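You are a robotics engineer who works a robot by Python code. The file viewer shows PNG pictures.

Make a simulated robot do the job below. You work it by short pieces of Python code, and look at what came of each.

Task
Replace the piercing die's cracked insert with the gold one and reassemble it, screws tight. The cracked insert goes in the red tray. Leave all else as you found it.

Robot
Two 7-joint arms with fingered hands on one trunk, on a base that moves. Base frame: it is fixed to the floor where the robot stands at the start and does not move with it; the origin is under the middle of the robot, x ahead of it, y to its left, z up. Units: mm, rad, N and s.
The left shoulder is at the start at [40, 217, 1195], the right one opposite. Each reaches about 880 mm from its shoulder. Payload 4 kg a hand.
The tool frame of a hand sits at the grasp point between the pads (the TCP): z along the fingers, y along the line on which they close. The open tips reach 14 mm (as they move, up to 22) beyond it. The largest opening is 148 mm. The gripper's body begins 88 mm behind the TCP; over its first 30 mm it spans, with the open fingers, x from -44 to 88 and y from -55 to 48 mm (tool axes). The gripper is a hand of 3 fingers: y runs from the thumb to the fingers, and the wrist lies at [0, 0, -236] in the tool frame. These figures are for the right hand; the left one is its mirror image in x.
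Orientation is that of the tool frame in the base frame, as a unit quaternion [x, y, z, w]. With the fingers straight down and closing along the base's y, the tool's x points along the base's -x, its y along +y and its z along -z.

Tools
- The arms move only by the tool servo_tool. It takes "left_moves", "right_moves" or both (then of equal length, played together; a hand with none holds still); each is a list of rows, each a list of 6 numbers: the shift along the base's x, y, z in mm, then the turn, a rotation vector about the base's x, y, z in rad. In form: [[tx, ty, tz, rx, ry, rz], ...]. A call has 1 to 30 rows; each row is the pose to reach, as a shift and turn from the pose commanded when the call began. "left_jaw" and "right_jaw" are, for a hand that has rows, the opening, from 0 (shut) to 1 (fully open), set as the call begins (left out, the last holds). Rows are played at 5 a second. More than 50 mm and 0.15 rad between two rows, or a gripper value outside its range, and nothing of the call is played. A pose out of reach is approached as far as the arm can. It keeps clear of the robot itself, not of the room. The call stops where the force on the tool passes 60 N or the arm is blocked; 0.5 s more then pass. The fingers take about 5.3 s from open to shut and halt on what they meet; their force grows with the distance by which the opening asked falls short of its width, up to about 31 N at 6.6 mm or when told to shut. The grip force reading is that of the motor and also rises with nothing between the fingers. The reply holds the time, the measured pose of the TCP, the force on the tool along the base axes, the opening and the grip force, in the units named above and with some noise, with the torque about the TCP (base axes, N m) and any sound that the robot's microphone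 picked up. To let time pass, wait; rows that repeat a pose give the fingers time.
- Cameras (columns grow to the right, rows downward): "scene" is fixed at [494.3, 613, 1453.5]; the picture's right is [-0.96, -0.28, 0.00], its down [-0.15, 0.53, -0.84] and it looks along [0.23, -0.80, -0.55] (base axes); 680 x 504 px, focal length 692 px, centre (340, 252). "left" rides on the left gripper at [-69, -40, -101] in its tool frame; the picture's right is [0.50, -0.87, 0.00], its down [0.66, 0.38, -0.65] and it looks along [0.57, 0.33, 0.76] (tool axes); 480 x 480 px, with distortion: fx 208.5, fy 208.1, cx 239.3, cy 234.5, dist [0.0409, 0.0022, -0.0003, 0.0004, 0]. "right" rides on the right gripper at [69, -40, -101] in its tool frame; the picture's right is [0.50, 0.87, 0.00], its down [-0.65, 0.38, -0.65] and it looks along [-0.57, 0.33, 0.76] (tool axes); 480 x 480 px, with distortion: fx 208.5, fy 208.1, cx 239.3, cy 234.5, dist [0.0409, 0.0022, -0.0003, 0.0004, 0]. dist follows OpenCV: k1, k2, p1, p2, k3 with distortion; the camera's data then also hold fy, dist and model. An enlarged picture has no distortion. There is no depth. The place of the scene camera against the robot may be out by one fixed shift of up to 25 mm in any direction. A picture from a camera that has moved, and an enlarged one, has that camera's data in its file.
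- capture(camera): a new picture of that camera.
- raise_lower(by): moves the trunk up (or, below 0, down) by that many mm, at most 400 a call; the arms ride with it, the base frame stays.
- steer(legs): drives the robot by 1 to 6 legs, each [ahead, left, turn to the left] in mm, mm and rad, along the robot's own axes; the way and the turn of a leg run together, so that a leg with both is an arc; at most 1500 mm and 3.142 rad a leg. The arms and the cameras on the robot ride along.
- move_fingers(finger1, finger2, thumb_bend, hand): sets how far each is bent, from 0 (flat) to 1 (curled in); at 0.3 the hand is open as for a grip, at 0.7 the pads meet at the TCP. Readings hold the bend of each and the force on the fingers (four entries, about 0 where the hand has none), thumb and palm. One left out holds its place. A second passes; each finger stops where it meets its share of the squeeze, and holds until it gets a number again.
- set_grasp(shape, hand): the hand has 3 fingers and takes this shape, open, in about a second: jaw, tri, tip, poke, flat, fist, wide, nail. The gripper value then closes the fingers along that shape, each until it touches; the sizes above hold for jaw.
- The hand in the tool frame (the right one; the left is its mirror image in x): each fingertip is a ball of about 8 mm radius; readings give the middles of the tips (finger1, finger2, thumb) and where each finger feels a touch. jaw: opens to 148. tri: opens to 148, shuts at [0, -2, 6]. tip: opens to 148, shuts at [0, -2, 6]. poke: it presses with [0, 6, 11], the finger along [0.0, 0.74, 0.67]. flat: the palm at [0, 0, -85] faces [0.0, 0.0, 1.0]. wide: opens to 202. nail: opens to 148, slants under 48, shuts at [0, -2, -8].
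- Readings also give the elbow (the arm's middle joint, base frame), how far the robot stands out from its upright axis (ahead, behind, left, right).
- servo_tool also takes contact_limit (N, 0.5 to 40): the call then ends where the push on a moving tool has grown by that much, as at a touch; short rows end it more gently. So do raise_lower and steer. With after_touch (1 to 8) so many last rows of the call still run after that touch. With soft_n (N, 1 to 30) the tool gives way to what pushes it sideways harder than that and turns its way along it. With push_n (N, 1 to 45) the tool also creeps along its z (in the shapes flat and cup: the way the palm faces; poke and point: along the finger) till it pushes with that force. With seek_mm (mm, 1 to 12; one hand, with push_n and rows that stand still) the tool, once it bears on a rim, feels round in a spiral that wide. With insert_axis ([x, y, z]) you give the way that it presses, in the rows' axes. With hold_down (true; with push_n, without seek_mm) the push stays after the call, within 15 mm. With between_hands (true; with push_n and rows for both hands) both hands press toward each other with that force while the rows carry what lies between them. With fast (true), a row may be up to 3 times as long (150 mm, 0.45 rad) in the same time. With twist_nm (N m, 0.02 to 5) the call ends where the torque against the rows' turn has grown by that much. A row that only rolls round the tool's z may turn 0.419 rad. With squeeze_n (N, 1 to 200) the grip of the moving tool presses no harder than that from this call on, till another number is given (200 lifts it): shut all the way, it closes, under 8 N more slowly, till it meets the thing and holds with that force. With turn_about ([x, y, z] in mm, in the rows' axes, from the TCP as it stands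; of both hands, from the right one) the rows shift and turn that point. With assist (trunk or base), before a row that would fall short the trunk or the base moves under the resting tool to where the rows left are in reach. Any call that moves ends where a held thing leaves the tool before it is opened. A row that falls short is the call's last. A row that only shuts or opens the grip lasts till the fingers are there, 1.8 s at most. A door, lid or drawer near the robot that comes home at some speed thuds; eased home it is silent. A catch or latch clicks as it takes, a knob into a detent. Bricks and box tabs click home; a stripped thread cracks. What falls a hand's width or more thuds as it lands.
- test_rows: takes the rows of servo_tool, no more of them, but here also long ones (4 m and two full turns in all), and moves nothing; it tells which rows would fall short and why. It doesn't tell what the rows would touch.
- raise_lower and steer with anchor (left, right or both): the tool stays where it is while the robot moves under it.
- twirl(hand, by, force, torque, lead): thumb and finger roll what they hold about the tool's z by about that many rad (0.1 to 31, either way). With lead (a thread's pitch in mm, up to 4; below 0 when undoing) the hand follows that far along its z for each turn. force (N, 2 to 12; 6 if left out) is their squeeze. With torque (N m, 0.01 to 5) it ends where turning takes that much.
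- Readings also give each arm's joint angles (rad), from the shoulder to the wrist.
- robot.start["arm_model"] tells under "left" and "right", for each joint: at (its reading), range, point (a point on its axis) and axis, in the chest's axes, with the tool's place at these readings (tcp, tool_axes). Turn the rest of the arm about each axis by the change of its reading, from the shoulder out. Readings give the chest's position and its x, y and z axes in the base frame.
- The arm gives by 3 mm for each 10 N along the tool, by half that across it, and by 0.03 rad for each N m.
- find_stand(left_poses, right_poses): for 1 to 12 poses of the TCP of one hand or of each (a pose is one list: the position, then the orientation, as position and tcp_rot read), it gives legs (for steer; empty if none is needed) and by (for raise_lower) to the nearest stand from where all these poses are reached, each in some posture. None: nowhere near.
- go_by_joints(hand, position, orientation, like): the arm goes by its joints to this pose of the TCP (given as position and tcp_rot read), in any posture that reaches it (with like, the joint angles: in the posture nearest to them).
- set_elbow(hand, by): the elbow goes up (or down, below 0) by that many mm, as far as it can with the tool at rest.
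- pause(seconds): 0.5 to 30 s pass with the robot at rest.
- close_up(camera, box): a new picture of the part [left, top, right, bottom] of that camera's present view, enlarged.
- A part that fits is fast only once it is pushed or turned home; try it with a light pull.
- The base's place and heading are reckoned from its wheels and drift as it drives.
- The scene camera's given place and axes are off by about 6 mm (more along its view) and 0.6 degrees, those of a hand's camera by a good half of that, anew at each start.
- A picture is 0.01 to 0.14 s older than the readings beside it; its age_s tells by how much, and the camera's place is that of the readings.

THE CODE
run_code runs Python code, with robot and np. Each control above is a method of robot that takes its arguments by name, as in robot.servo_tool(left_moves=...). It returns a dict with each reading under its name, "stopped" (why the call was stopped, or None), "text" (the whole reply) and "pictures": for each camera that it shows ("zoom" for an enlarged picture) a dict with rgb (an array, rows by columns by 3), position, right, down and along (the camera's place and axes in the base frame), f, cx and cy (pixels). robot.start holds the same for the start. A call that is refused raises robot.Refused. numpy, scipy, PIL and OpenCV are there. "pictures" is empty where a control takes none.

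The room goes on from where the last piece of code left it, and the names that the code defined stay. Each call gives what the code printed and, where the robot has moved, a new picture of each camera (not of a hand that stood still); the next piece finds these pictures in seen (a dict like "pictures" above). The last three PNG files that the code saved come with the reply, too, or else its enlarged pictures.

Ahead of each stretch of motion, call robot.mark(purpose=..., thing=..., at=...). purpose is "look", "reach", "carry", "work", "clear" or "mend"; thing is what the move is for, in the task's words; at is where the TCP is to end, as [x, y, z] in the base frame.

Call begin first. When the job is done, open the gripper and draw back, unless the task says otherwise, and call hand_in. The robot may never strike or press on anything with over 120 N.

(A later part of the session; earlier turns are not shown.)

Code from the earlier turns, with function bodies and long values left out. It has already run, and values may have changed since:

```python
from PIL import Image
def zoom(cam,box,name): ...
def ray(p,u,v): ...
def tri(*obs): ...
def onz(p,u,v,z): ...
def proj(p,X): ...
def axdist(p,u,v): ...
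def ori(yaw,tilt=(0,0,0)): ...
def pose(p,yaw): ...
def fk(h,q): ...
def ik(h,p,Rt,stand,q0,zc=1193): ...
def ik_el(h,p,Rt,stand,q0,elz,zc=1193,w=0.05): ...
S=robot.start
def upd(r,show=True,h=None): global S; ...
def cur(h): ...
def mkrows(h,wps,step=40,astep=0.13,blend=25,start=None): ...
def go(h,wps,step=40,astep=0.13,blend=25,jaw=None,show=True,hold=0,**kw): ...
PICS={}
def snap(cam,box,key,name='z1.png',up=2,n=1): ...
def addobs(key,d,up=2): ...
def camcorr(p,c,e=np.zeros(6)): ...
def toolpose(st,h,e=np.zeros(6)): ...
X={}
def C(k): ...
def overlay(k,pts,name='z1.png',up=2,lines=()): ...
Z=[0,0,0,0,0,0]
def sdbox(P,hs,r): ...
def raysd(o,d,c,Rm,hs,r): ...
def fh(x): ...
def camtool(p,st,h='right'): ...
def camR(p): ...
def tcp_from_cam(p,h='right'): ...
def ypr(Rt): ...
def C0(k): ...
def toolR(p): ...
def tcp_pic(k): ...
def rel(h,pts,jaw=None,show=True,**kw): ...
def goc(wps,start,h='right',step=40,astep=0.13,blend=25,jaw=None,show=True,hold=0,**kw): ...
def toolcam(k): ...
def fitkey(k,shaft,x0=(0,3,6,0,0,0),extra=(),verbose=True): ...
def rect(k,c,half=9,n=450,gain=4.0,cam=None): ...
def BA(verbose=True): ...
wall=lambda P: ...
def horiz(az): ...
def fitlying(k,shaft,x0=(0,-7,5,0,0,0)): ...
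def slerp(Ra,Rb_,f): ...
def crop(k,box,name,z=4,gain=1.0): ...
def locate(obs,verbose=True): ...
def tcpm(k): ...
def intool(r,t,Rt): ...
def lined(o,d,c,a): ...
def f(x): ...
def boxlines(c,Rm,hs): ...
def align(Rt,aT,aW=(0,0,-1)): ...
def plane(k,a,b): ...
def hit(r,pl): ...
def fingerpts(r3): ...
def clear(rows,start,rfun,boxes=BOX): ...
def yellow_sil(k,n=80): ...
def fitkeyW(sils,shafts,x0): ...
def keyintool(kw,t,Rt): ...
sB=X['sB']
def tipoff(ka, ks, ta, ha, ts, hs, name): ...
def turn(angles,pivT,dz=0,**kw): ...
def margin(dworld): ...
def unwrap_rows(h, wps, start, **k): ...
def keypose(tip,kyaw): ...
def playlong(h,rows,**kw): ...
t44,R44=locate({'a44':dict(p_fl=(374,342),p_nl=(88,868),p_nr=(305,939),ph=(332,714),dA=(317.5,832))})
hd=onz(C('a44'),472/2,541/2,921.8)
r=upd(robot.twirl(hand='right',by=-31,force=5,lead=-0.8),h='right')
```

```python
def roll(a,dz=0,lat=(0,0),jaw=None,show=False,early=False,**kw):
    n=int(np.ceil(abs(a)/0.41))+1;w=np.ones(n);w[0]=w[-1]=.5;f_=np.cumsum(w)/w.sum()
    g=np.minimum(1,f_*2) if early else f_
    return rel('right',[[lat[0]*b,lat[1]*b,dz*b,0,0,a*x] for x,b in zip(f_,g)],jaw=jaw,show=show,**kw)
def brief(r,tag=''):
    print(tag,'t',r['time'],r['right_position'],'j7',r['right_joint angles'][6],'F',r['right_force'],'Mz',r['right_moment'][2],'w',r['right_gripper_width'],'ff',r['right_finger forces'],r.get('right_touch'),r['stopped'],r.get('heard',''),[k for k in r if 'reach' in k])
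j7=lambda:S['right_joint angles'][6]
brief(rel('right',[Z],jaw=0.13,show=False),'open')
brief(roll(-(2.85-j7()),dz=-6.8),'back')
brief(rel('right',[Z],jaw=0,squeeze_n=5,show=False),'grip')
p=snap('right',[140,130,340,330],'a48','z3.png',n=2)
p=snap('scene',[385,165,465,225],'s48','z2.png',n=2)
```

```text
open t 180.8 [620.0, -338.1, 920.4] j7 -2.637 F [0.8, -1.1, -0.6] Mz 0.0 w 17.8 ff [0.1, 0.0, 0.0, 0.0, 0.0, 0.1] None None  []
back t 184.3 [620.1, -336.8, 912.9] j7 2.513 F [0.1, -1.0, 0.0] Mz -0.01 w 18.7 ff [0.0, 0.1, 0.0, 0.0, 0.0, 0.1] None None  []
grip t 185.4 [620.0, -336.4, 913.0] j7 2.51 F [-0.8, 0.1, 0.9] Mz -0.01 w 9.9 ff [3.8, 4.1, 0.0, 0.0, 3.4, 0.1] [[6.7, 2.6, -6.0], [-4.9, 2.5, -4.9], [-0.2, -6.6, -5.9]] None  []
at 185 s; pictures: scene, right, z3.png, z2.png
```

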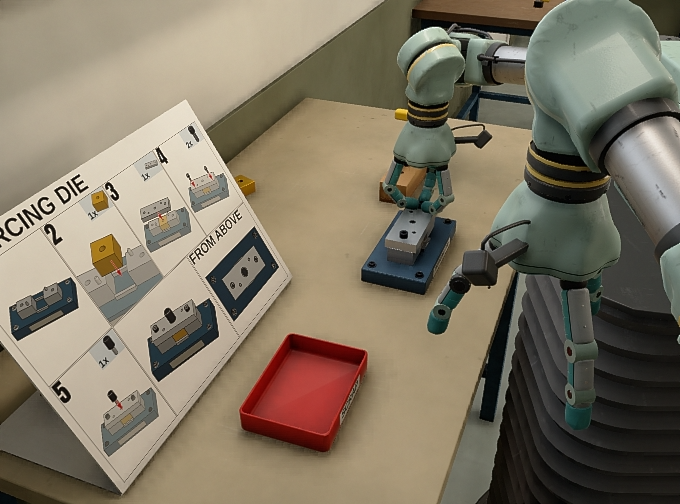

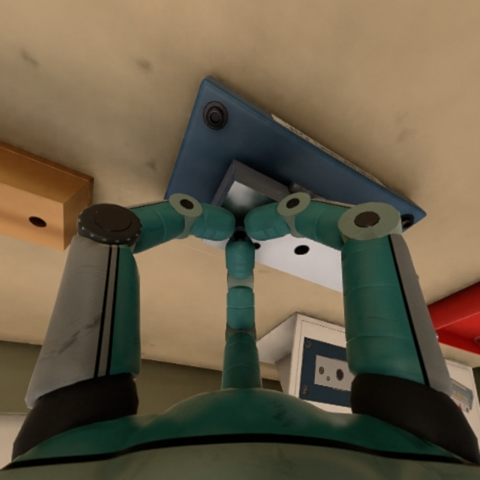

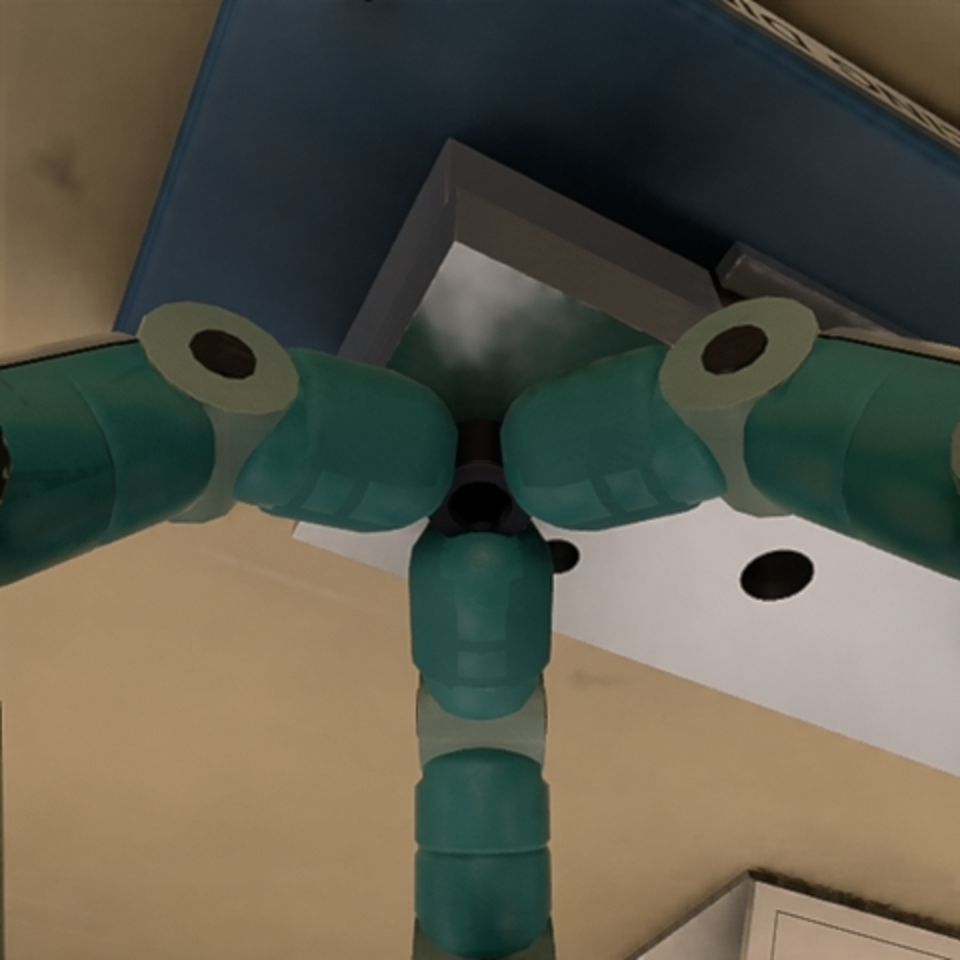

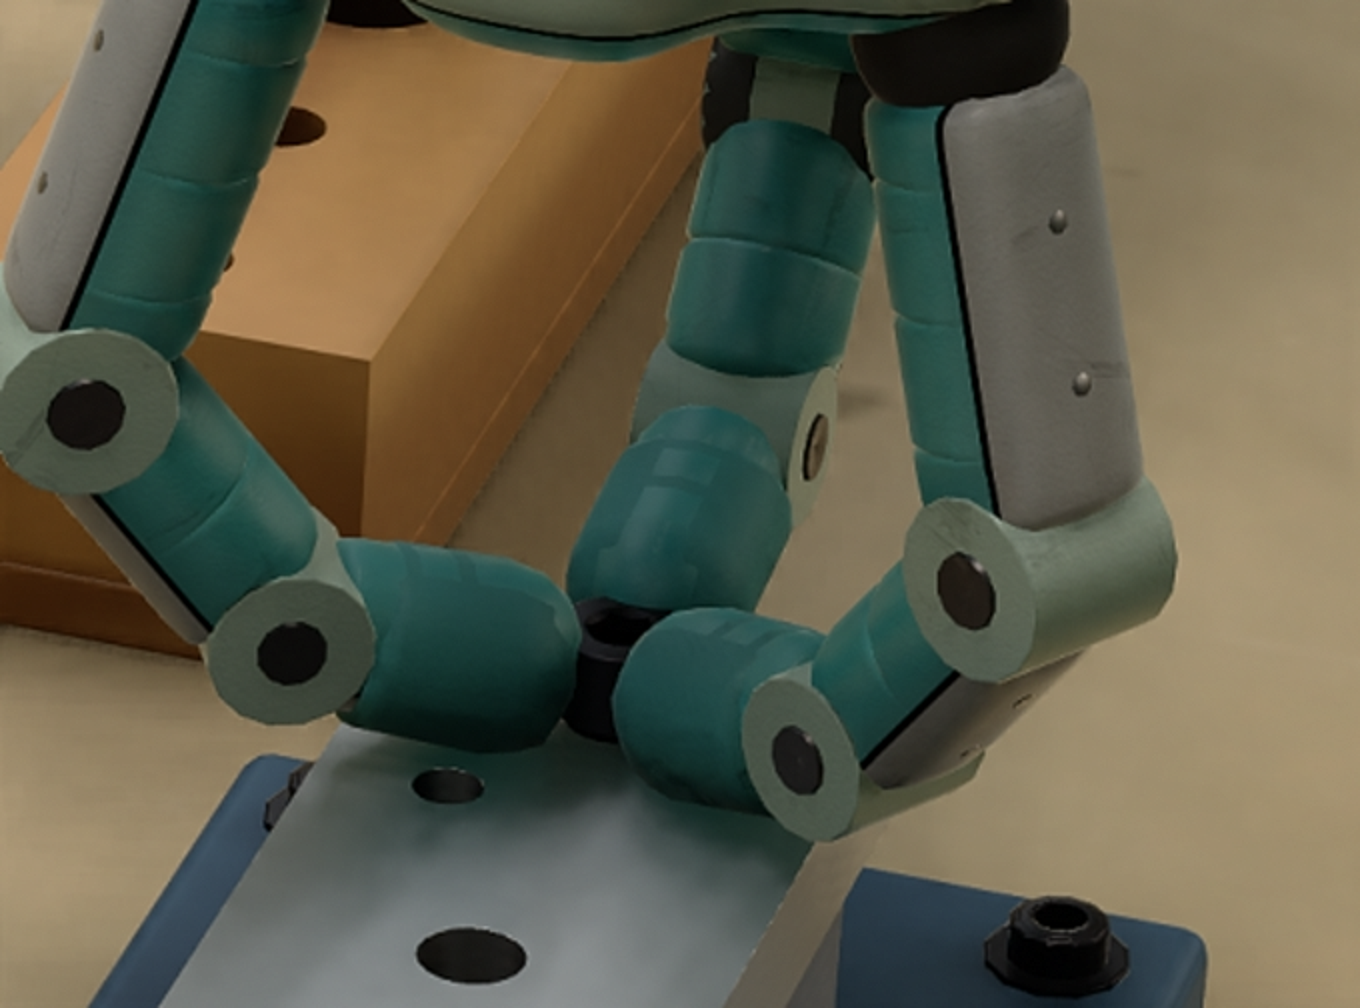

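```python
def stroke_out(a=5.3,pull=1.8):
    n=int(np.ceil(abs(a)/0.41))+1;w=np.ones(n);w[0]=w[-1]=.5;f_=np.cumsum(w)/w.sum();rise=a/2/np.pi*1.25
    rows=[[0,0,rise*x+pull*np.clip((x-.75)/.25,0,1),0,0,a*x] for x in f_];rows+=[rows[-1]]*2
    r=rel('right',rows,show=False);brief(r,'stroke');print('   mean',r.get('right_mean force'));return r['right_mean force'][2]
def regrip(a=5.3,dz=-1.8,sq=5):
    rel('right',[Z],jaw=0.125,show=False);roll(-a,dz=dz);brief(rel('right',[Z],jaw=0,squeeze_n=sq,show=False),'grip')
for i in range(2):
    fz=stroke_out()
    if fz>-1.0:break
    regrip()
p=snap('right',[140,130,340,330],'a49','z3.png',n=2)
p=snap('scene',[385,165,465,225],'s49','z2.png',n=2)
```

```text
stroke t 188.7 [621.5, -338.0, 915.7] j7 -2.457 F [-0.7, 0.3, 0.9] Mz -0.02 w 9.9 ff [4.6, 3.5, 0.0, 0.0, 4.1, 0.0] [[6.4, 2.5, -4.3], [-5.3, 3.4, -6.4], [0.6, -6.9, -5.7]] None  []
   mean [0.22, -0.41, 1.66]
at 189 s; pictures: scene, right, z3.png, z2.png
```

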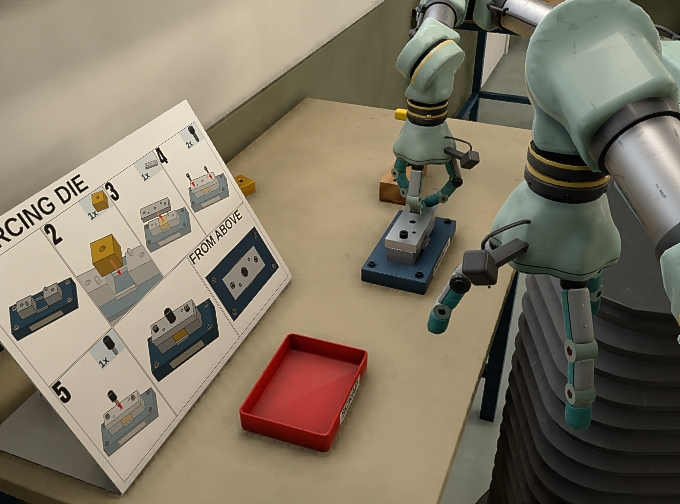

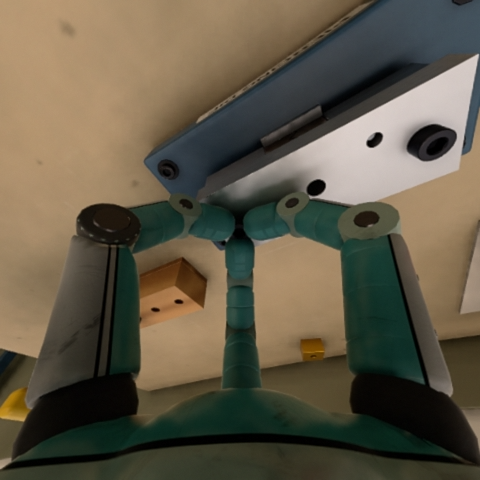

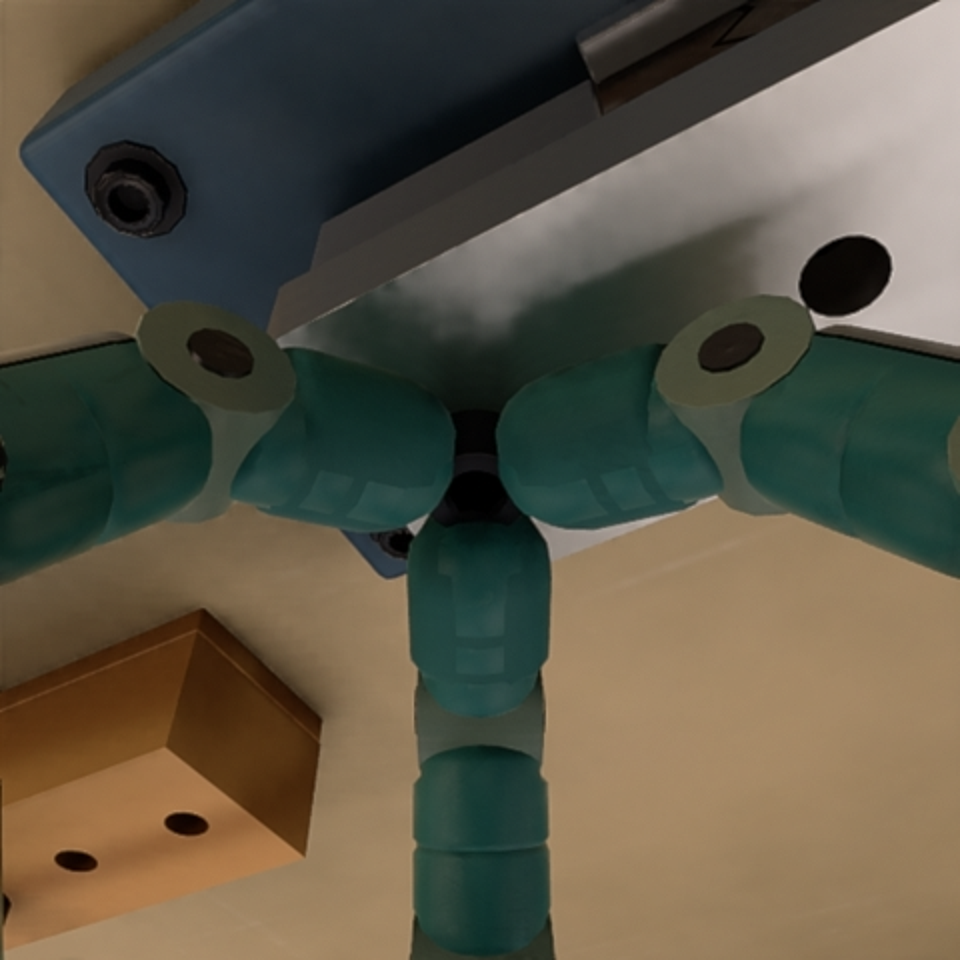

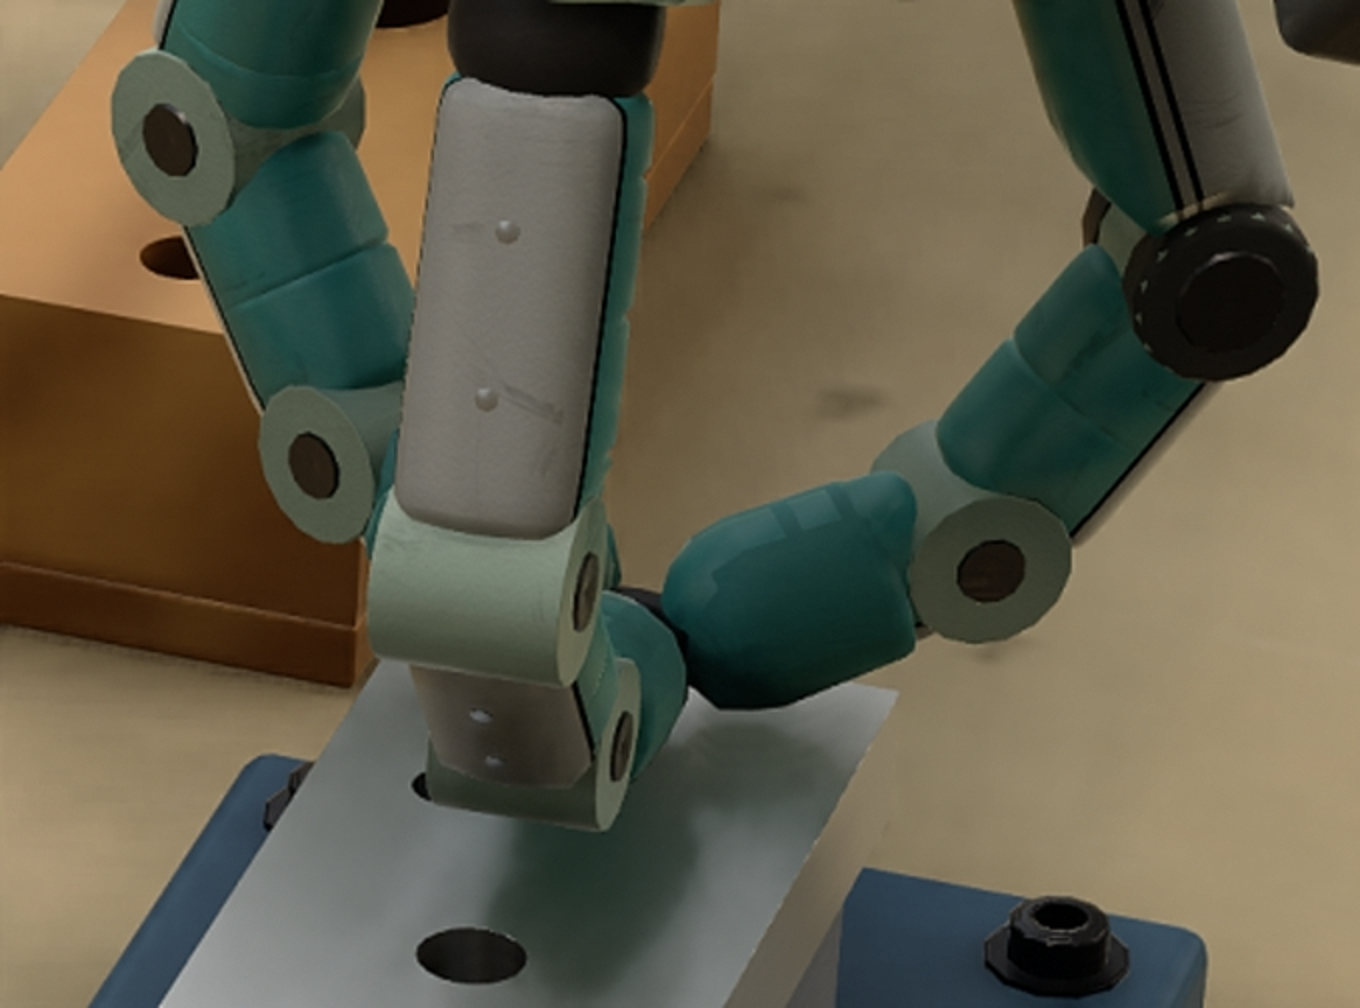

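```python
snap('scene',[385,170,465,230],'s_a','z1.png',n=3)
snap('right',[140,130,340,330],'r_a','z2.png',n=2)
```

```text
at 189 s; pictures: z1.png, z2.png
```

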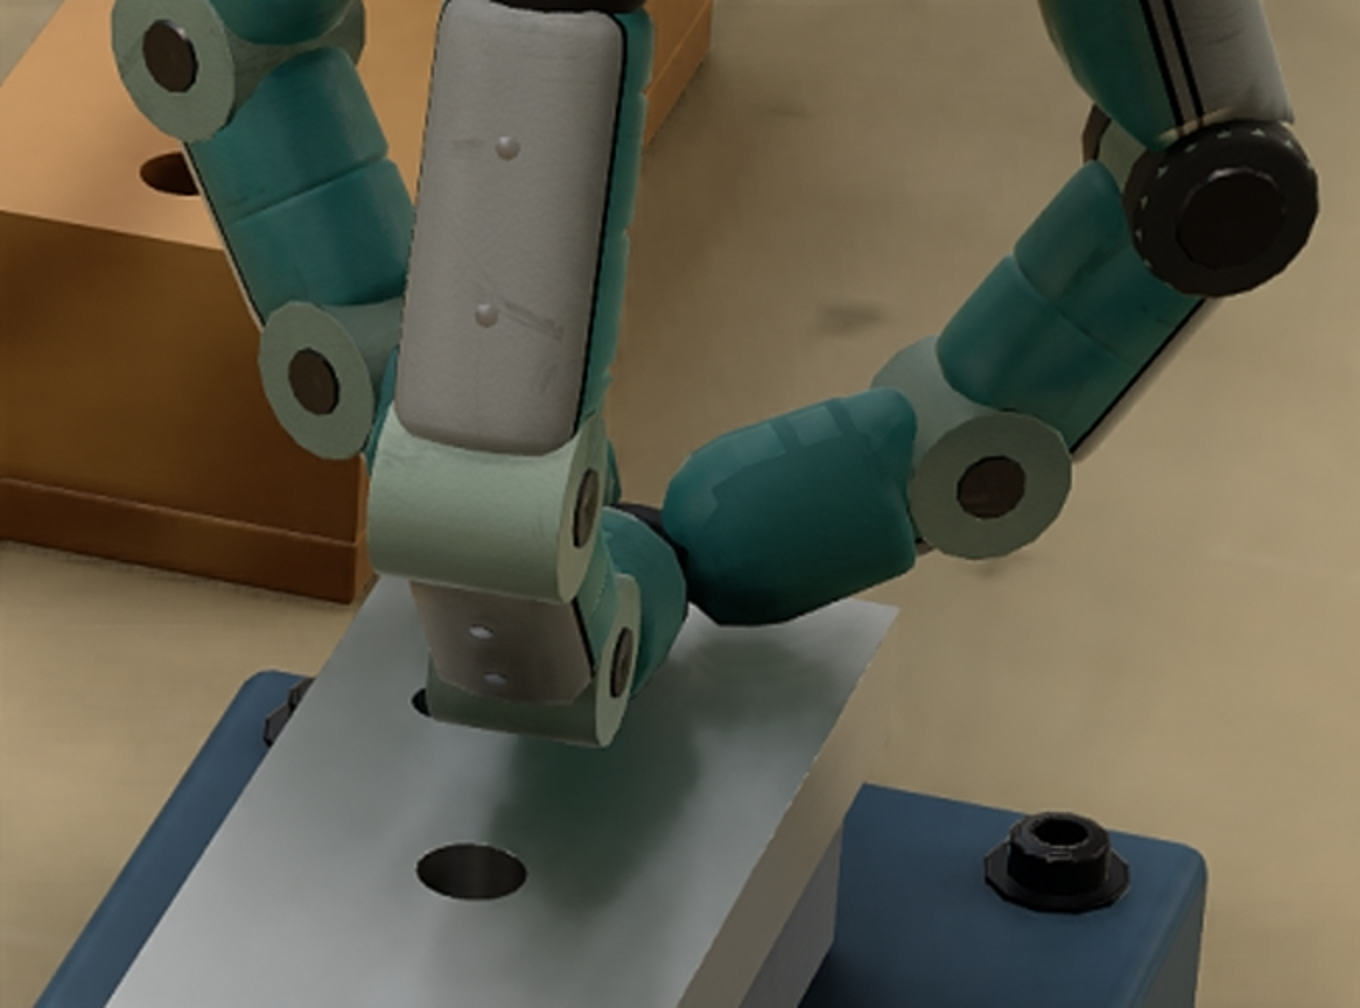

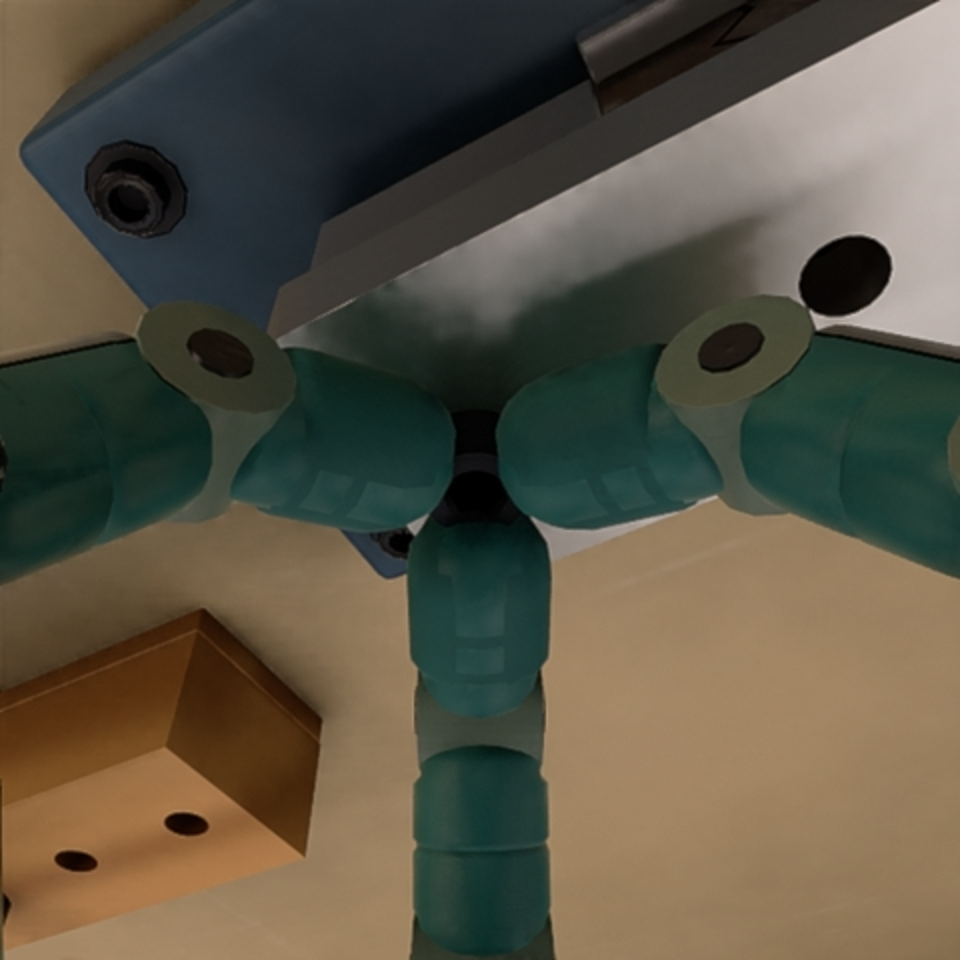

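```python
HB=[215,195,265,245]
def cyc(tag,a=5.6,pull=1.8,sq=5,dz=-1.8,ra=None):
    regrip(ra or a,dz=dz,sq=sq)
    pa=snap('right',HB,tag+'a',None,n=3)
    stroke_out(a,pull)
    pb=snap('right',HB,tag+'b',None,n=3)
    im=np.hstack([pa['rgb'],pb['rgb']]).astype(float)
    im=(255*(im/255)**0.5).astype(np.uint8)
    Image.fromarray(im).resize((im.shape[1]*3//2,im.shape[0]*3//2),Image.BICUBIC).save('z2.png')
    snap('scene',[395,180,455,225],tag+'s','z1.png',n=2)
cyc('c1',a=5.6,ra=5.6)
```

```text
grip t 194.7 [620.1, -337.3, 913.1] j7 2.768 F [1.3, -0.1, -0.2] Mz -0.03 w 8.8 ff [2.6, 2.7, 0.0, 0.0, 3.6, 0.1] [[5.1, 3.9, -7.5], [-5.9, 1.7, -6.5], [0.9, -7.1, -7.5]] None  []
stroke t 198.2 [621.4, -337.2, 917.3] j7 -2.457 F [0.6, -0.4, 1.1] Mz -0.03 w 8.8 ff [3.3, 3.1, 0.0, 0.0, 3.5, 0.0] [[6.0, 1.6, -4.3], [-5.7, 2.5, -4.9], [-0.3, -7.4, -6.3]] None  []
   mean [0.04, -0.16, 0.93]
at 198 s; pictures: scene, z2.png, z1.png
```

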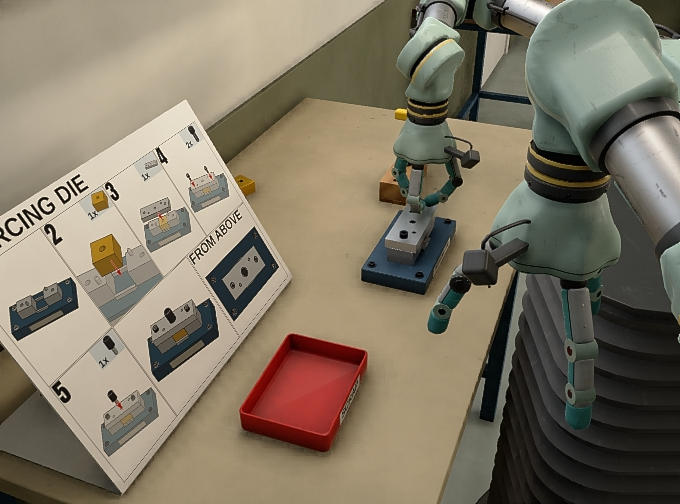

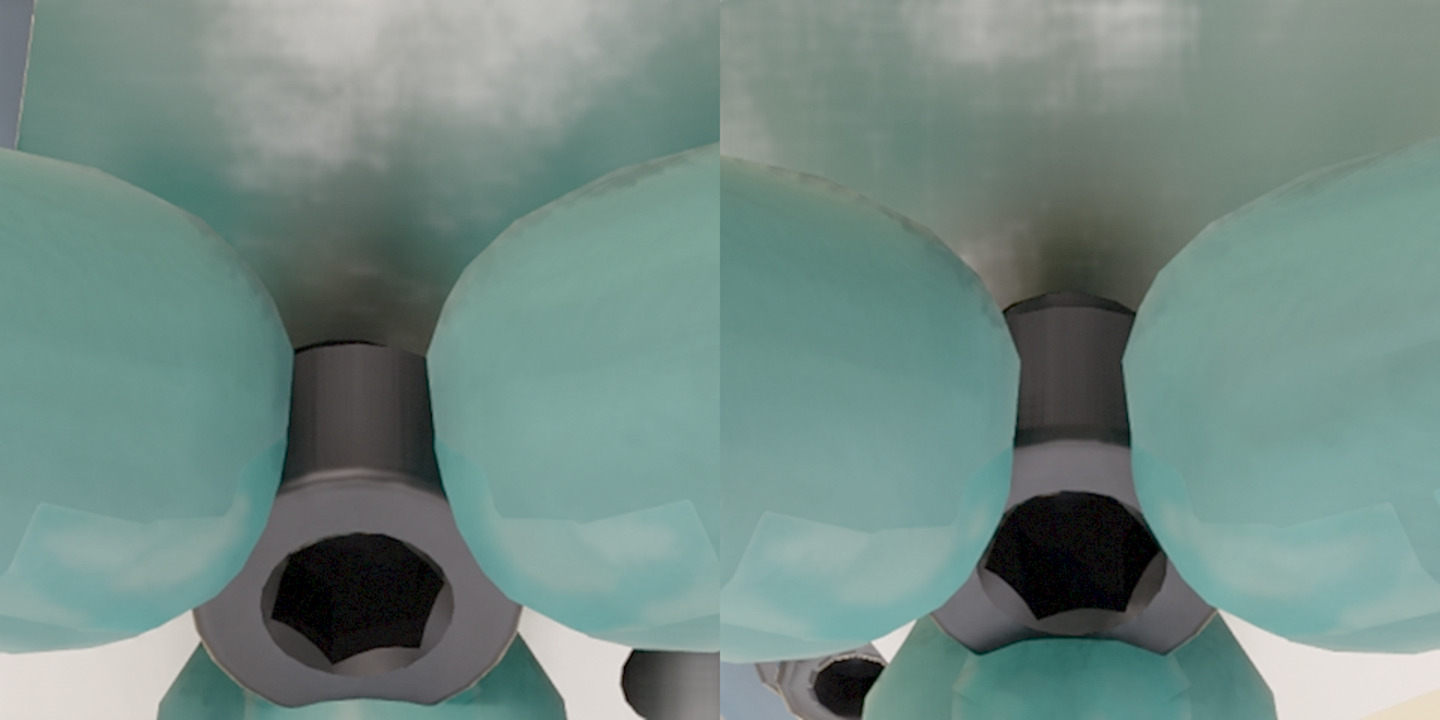

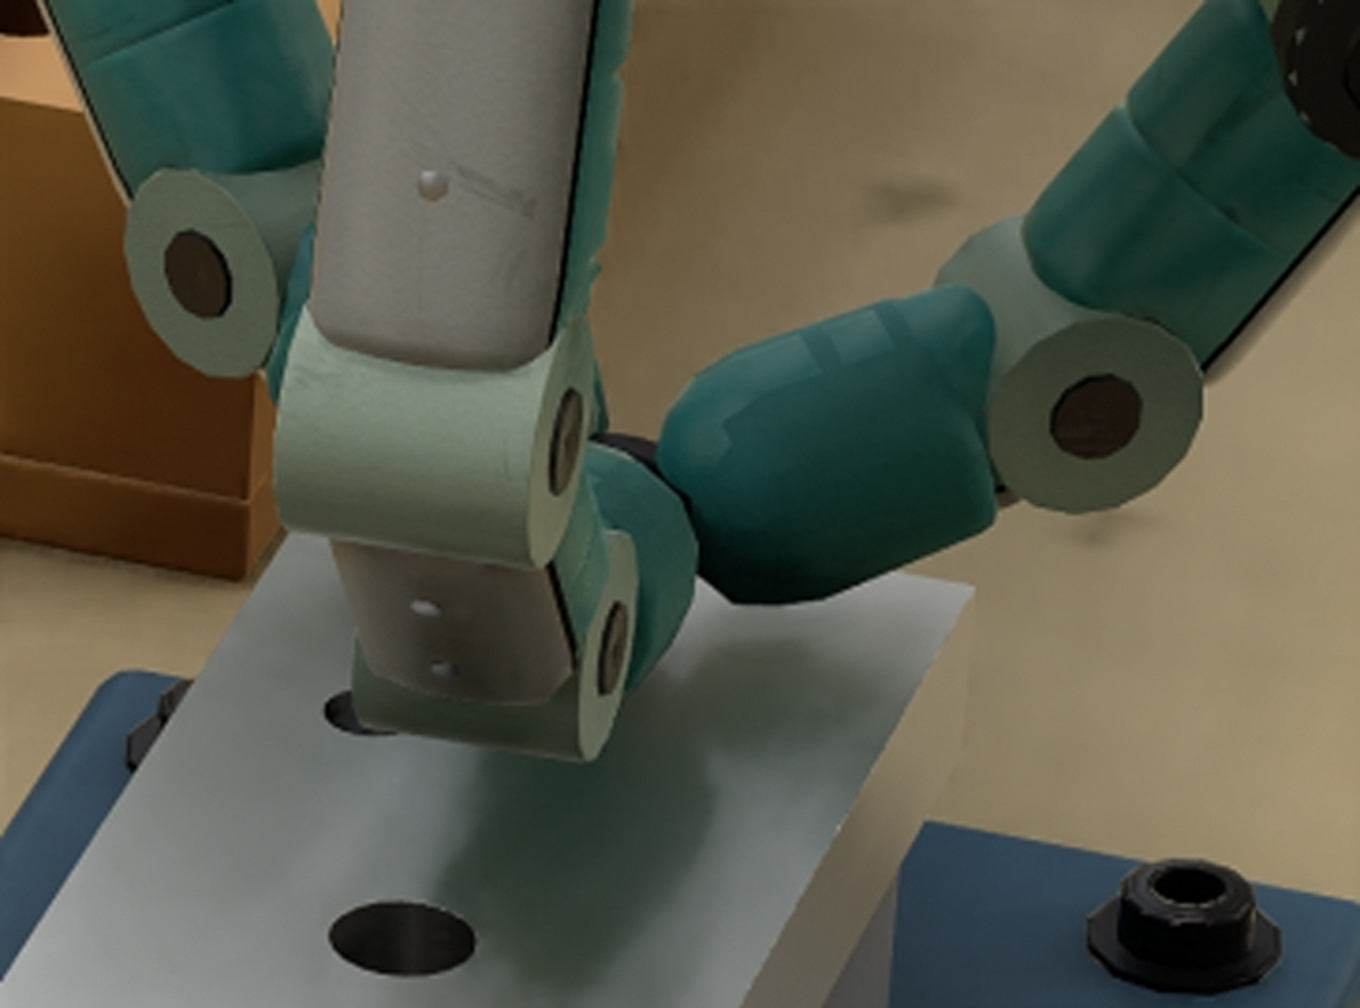

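```python
cyc('c2',a=5.6,ra=5.6,dz=-1.8,pull=1.5)
```

```text
grip t 203.8 [621.5, -336.5, 915.1] j7 2.777 F [0.0, 0.5, 0.0] Mz 0.05 w 11.1 ff [3.4, 3.3, 0.1, 0.1, 3.6, 0.0] [[6.0, 2.1, -9.0], [-5.5, 2.2, -9.5], [1.1, -6.7, -7.4]] None  []
stroke t 207.4 [620.9, -337.5, 918.5] j7 -2.452 F [0.4, 0.3, -0.1] Mz 0.04 w 9.9 ff [3.6, 2.9, 0.0, 0.1, 3.5, 0.0] [[4.4, 2.3, -6.7], [-4.4, 3.6, -6.5], [0.5, -7.1, -7.3]] None  []
   mean [0.17, 0.07, -0.16]
at 207 s; pictures: scene, z2.png, z1.png
```

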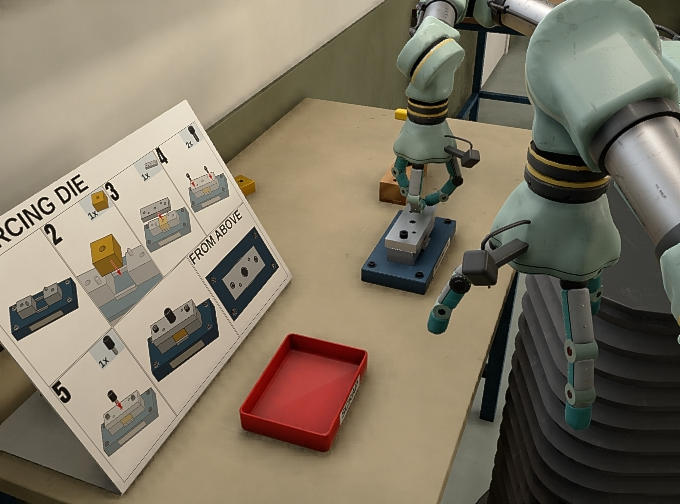

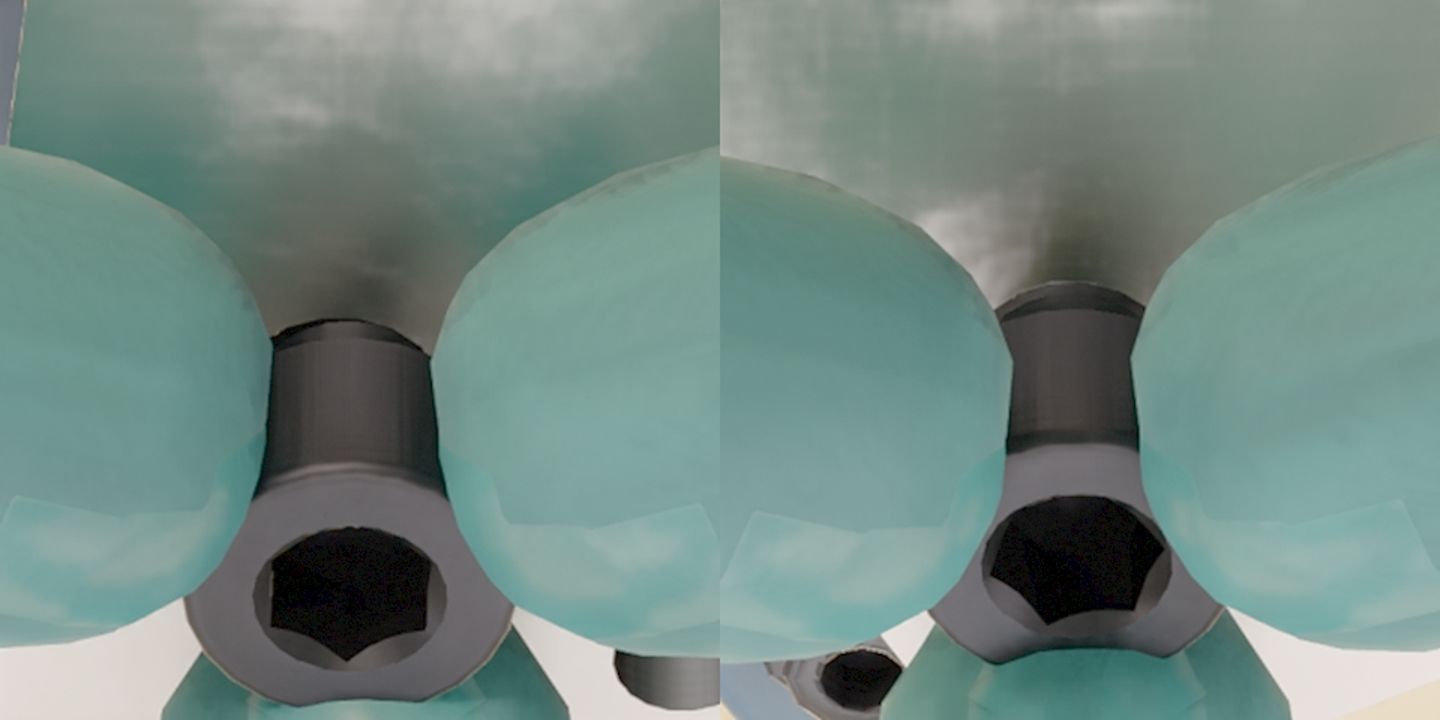

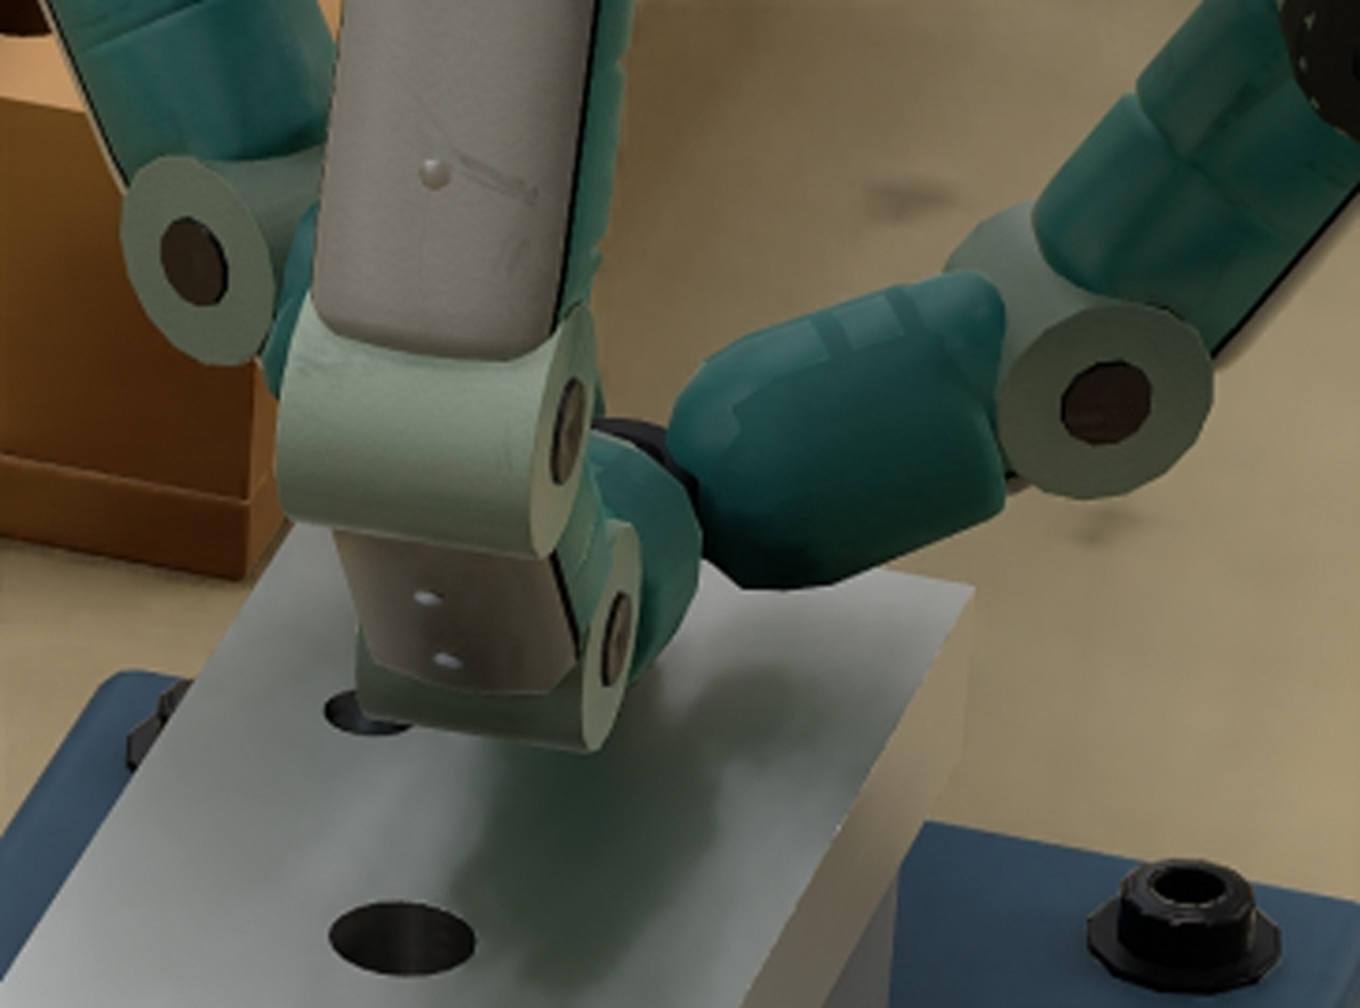

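```python
cyc('c3',a=5.6,ra=5.6,dz=-1.5,pull=1.5)
```

```text
grip t 213.4 [620.0, -337.0, 916.3] j7 2.793 F [-0.2, -0.2, 0.1] Mz 0.01 w 9.2 ff [2.0, 2.3, 0.1, 0.0, 3.2, 0.0] [[5.2, 2.5, -6.9], [-5.2, 3.1, -6.0], [0.1, -6.8, -6.9]] None  []
stroke t 217.0 [620.3, -336.6, 919.0] j7 -2.456 F [-0.6, -0.5, 1.4] Mz -0.05 w 9.8 ff [2.5, 2.9, 0.0, 0.1, 3.3, 0.1] [[5.0, 2.1, -4.9], [-5.1, 3.8, -6.9], [-1.0, -6.5, -6.4]] None  []
   mean [-0.27, 0.13, 1.15]
at 217 s; pictures: scene, z2.png, z1.png
```

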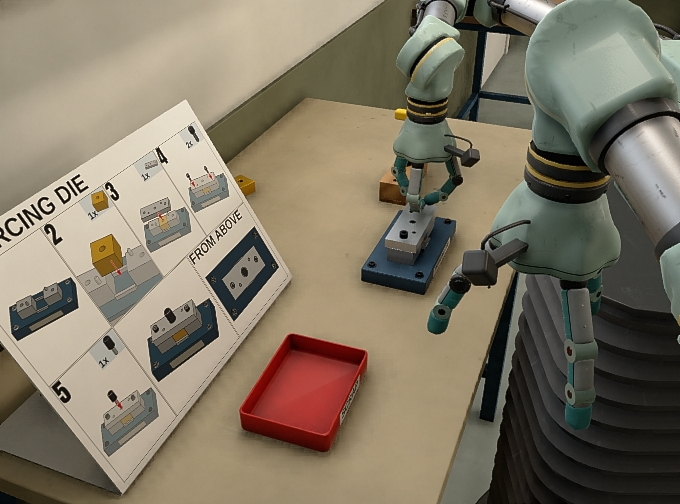

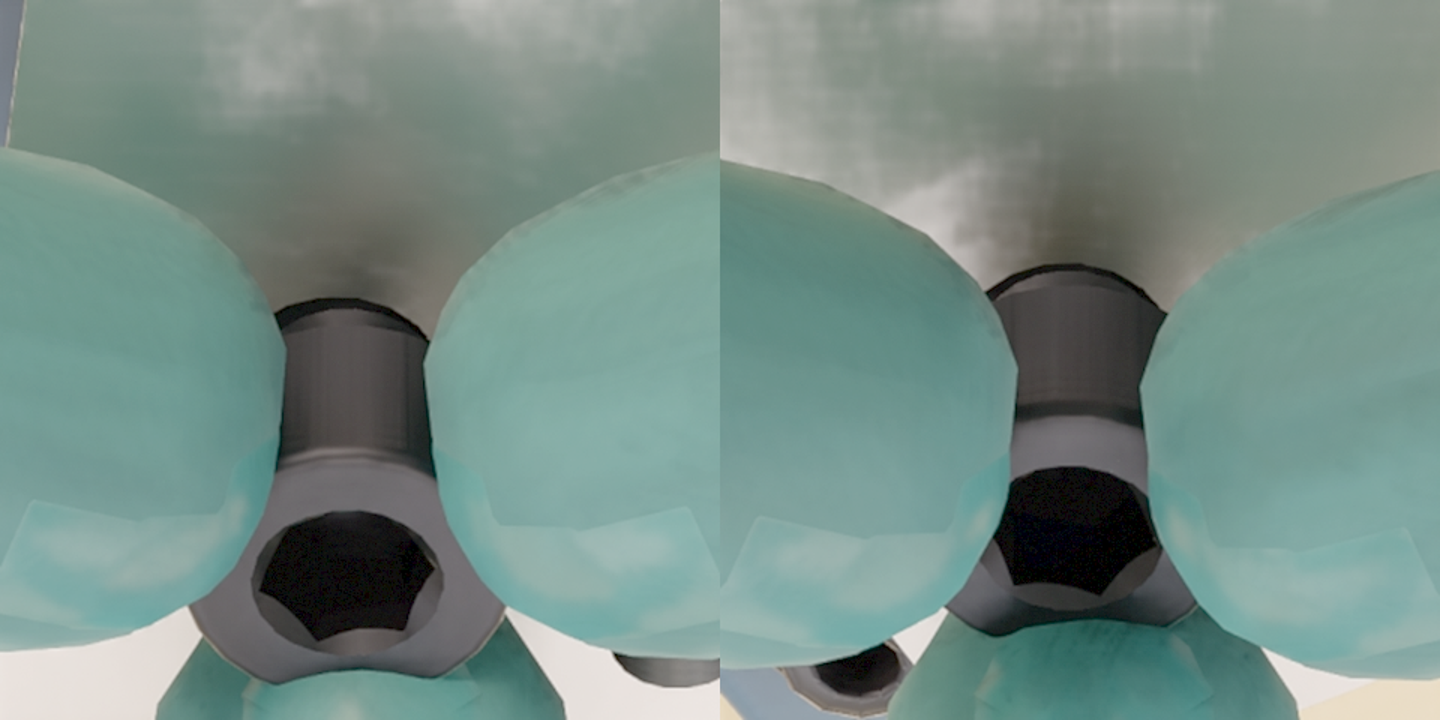

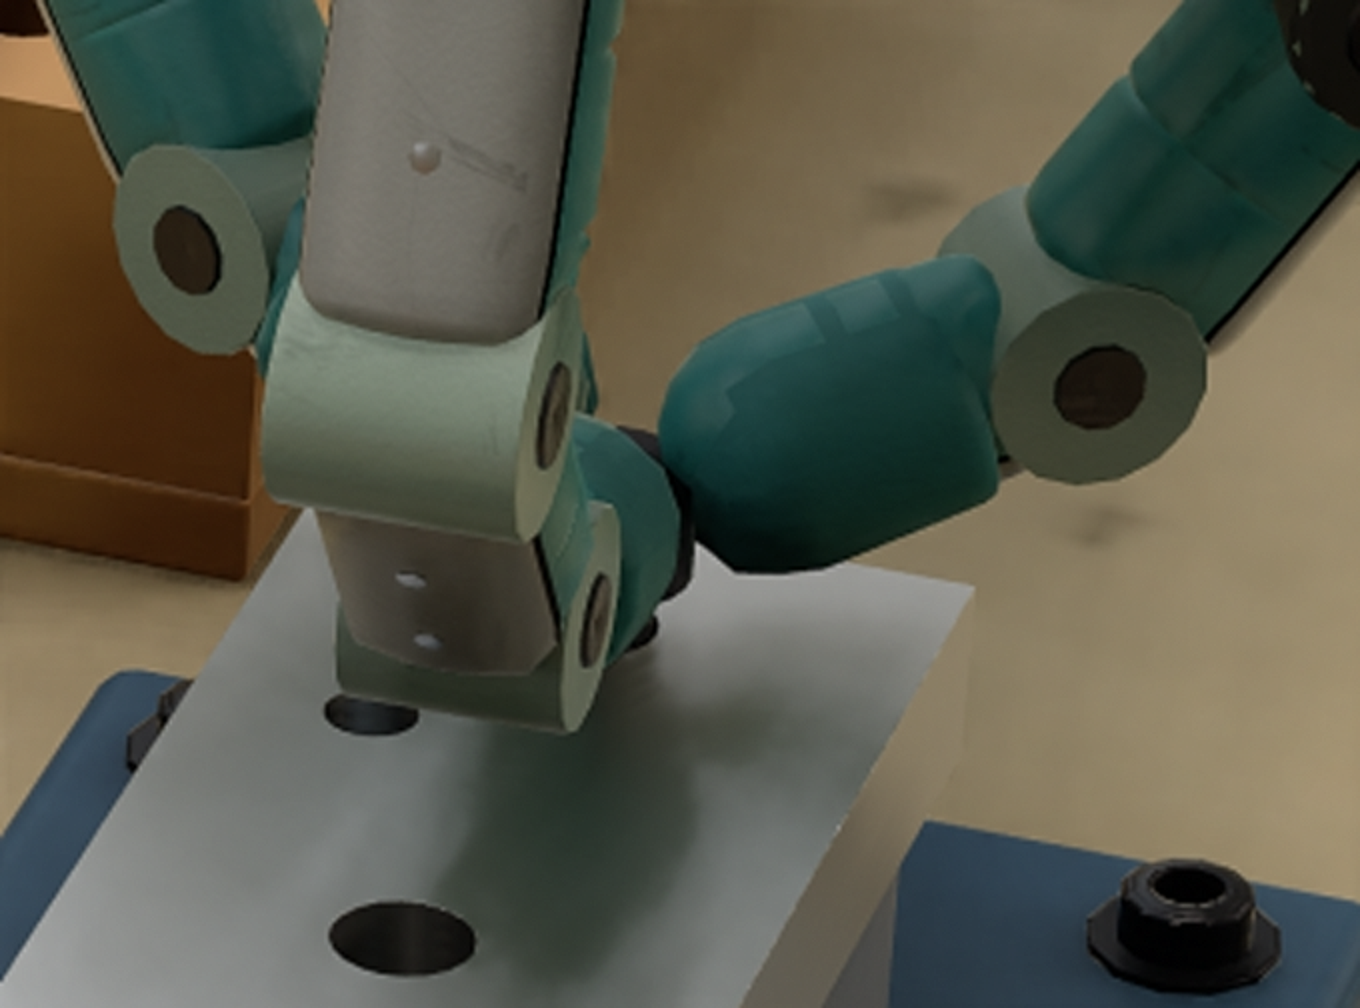

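```python
from PIL import ImageDraw
def circ(c,r,n=48): return [np.array(c)+[r*np.cos(t),r*np.sin(t),0] for t in np.linspace(0,2*np.pi,n+1)]
def ovl(k,curves,box,up=6,g=0.55):
    p=PICS[k];c=C(k);im=(255*(p['rgb']/255.)**g).astype(np.uint8)
    im=Image.fromarray(im).crop(box);im=im.resize((im.width*up,im.height*up),Image.BICUBIC);d=ImageDraw.Draw(im)
    for cv,col in curves:
        pts=[tuple((proj(c,q)-box[:2])*up) for q in cv]
        for q in pts: d.ellipse([q[0]-1,q[1]-1,q[0]+1,q[1]+1],fill=col)
    return im
sB=np.array(X['sB']);print(sB,X['sA'])
ims=[]
for k,h in (('c1s',4.3),('c2s',5.4),('c3s',5.4)):
    ims.append(ovl(k,[(circ([*sB[:2],913.7],4.5),'yellow'),(circ([*sB[:2],913.7+h+0.5],6.5),'red'),(circ([*sB[:2],921.4+h],6.0),'cyan')],[255,195,365,340],up=4))
W=sum(i.width for i in ims);o=Image.new('RGB',(W,ims[0].height));x=0
for i in ims:o.paste(i,(x,0));x+=i.width
o.save('z1.png')
```

```text
[ 619.78 -338.52  921.37] [ 629.97 -244.92  921.38]
at 217 s; pictures: z1.png
```

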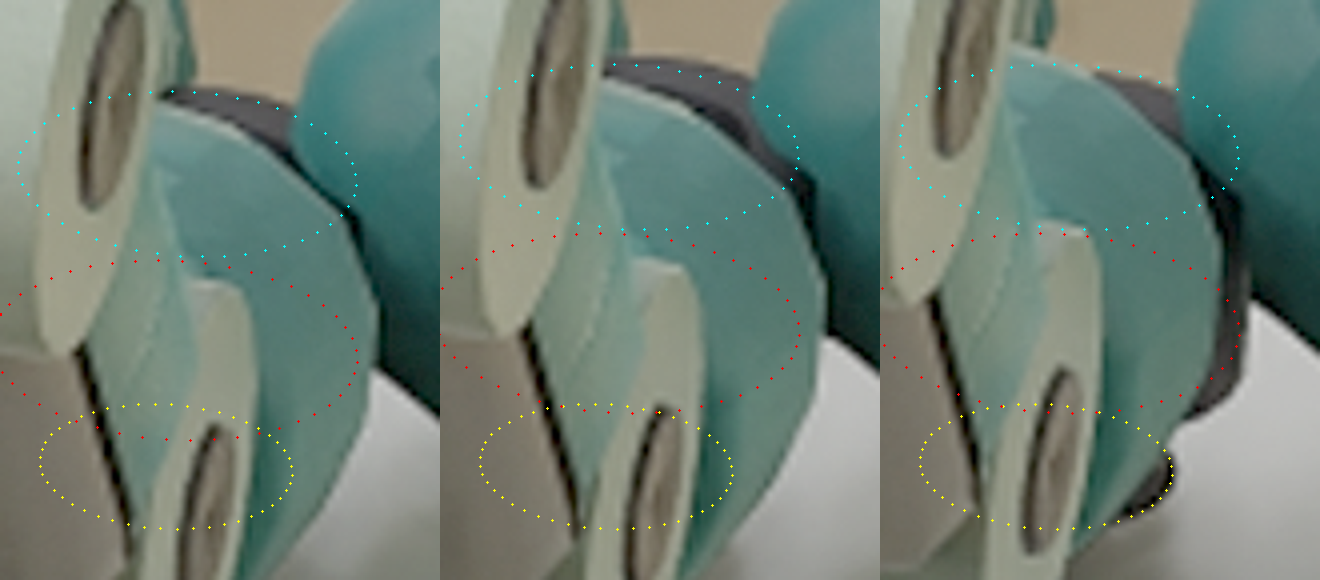

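```python
robot.mark(purpose='reach',thing='first screw: grip round the head',at=[620.5,-337.5,913.2])
rel('right',[Z],jaw=0.125,show=False)
r=roll(np.radians(-131),dz=-6.0,lat=(0,-0.3));brief(r,'down')
r=rel('right',[Z,Z],jaw=0,squeeze_n=8,show=False);brief(r,'grip');print(r['right_fingertips'])
snap('right',HB,'c4a','z2.png',n=2);snap('scene',[395,180,455,225],'c4s','z1.png',n=2);
```

```text
down t 220.2 [621.5, -338.1, 913.7] j7 -0.25 F [0.3, 0.7, -0.3] Mz 0.02 w 18.6 ff [0.1, 0.0, 0.0, 0.0, 0.0, 0.0] None None  []
grip t 221.3 [621.5, -337.6, 913.4] j7 -0.251 F [-0.4, -0.4, -0.4] Mz 0.02 w 10.6 ff [4.4, 4.7, 0.0, 0.1, 4.1, 0.1] [[5.4, 2.9, -8.7], [-6.3, 3.4, -8.9], [-1.6, -6.5, -8.8]] None  []
[[10.3, 5.5, -9.4], [-10.8, 6.4, -9.8], [0.4, -11.8, -9.3]]
at 221 s; pictures: scene, right, z2.png, z1.png
```

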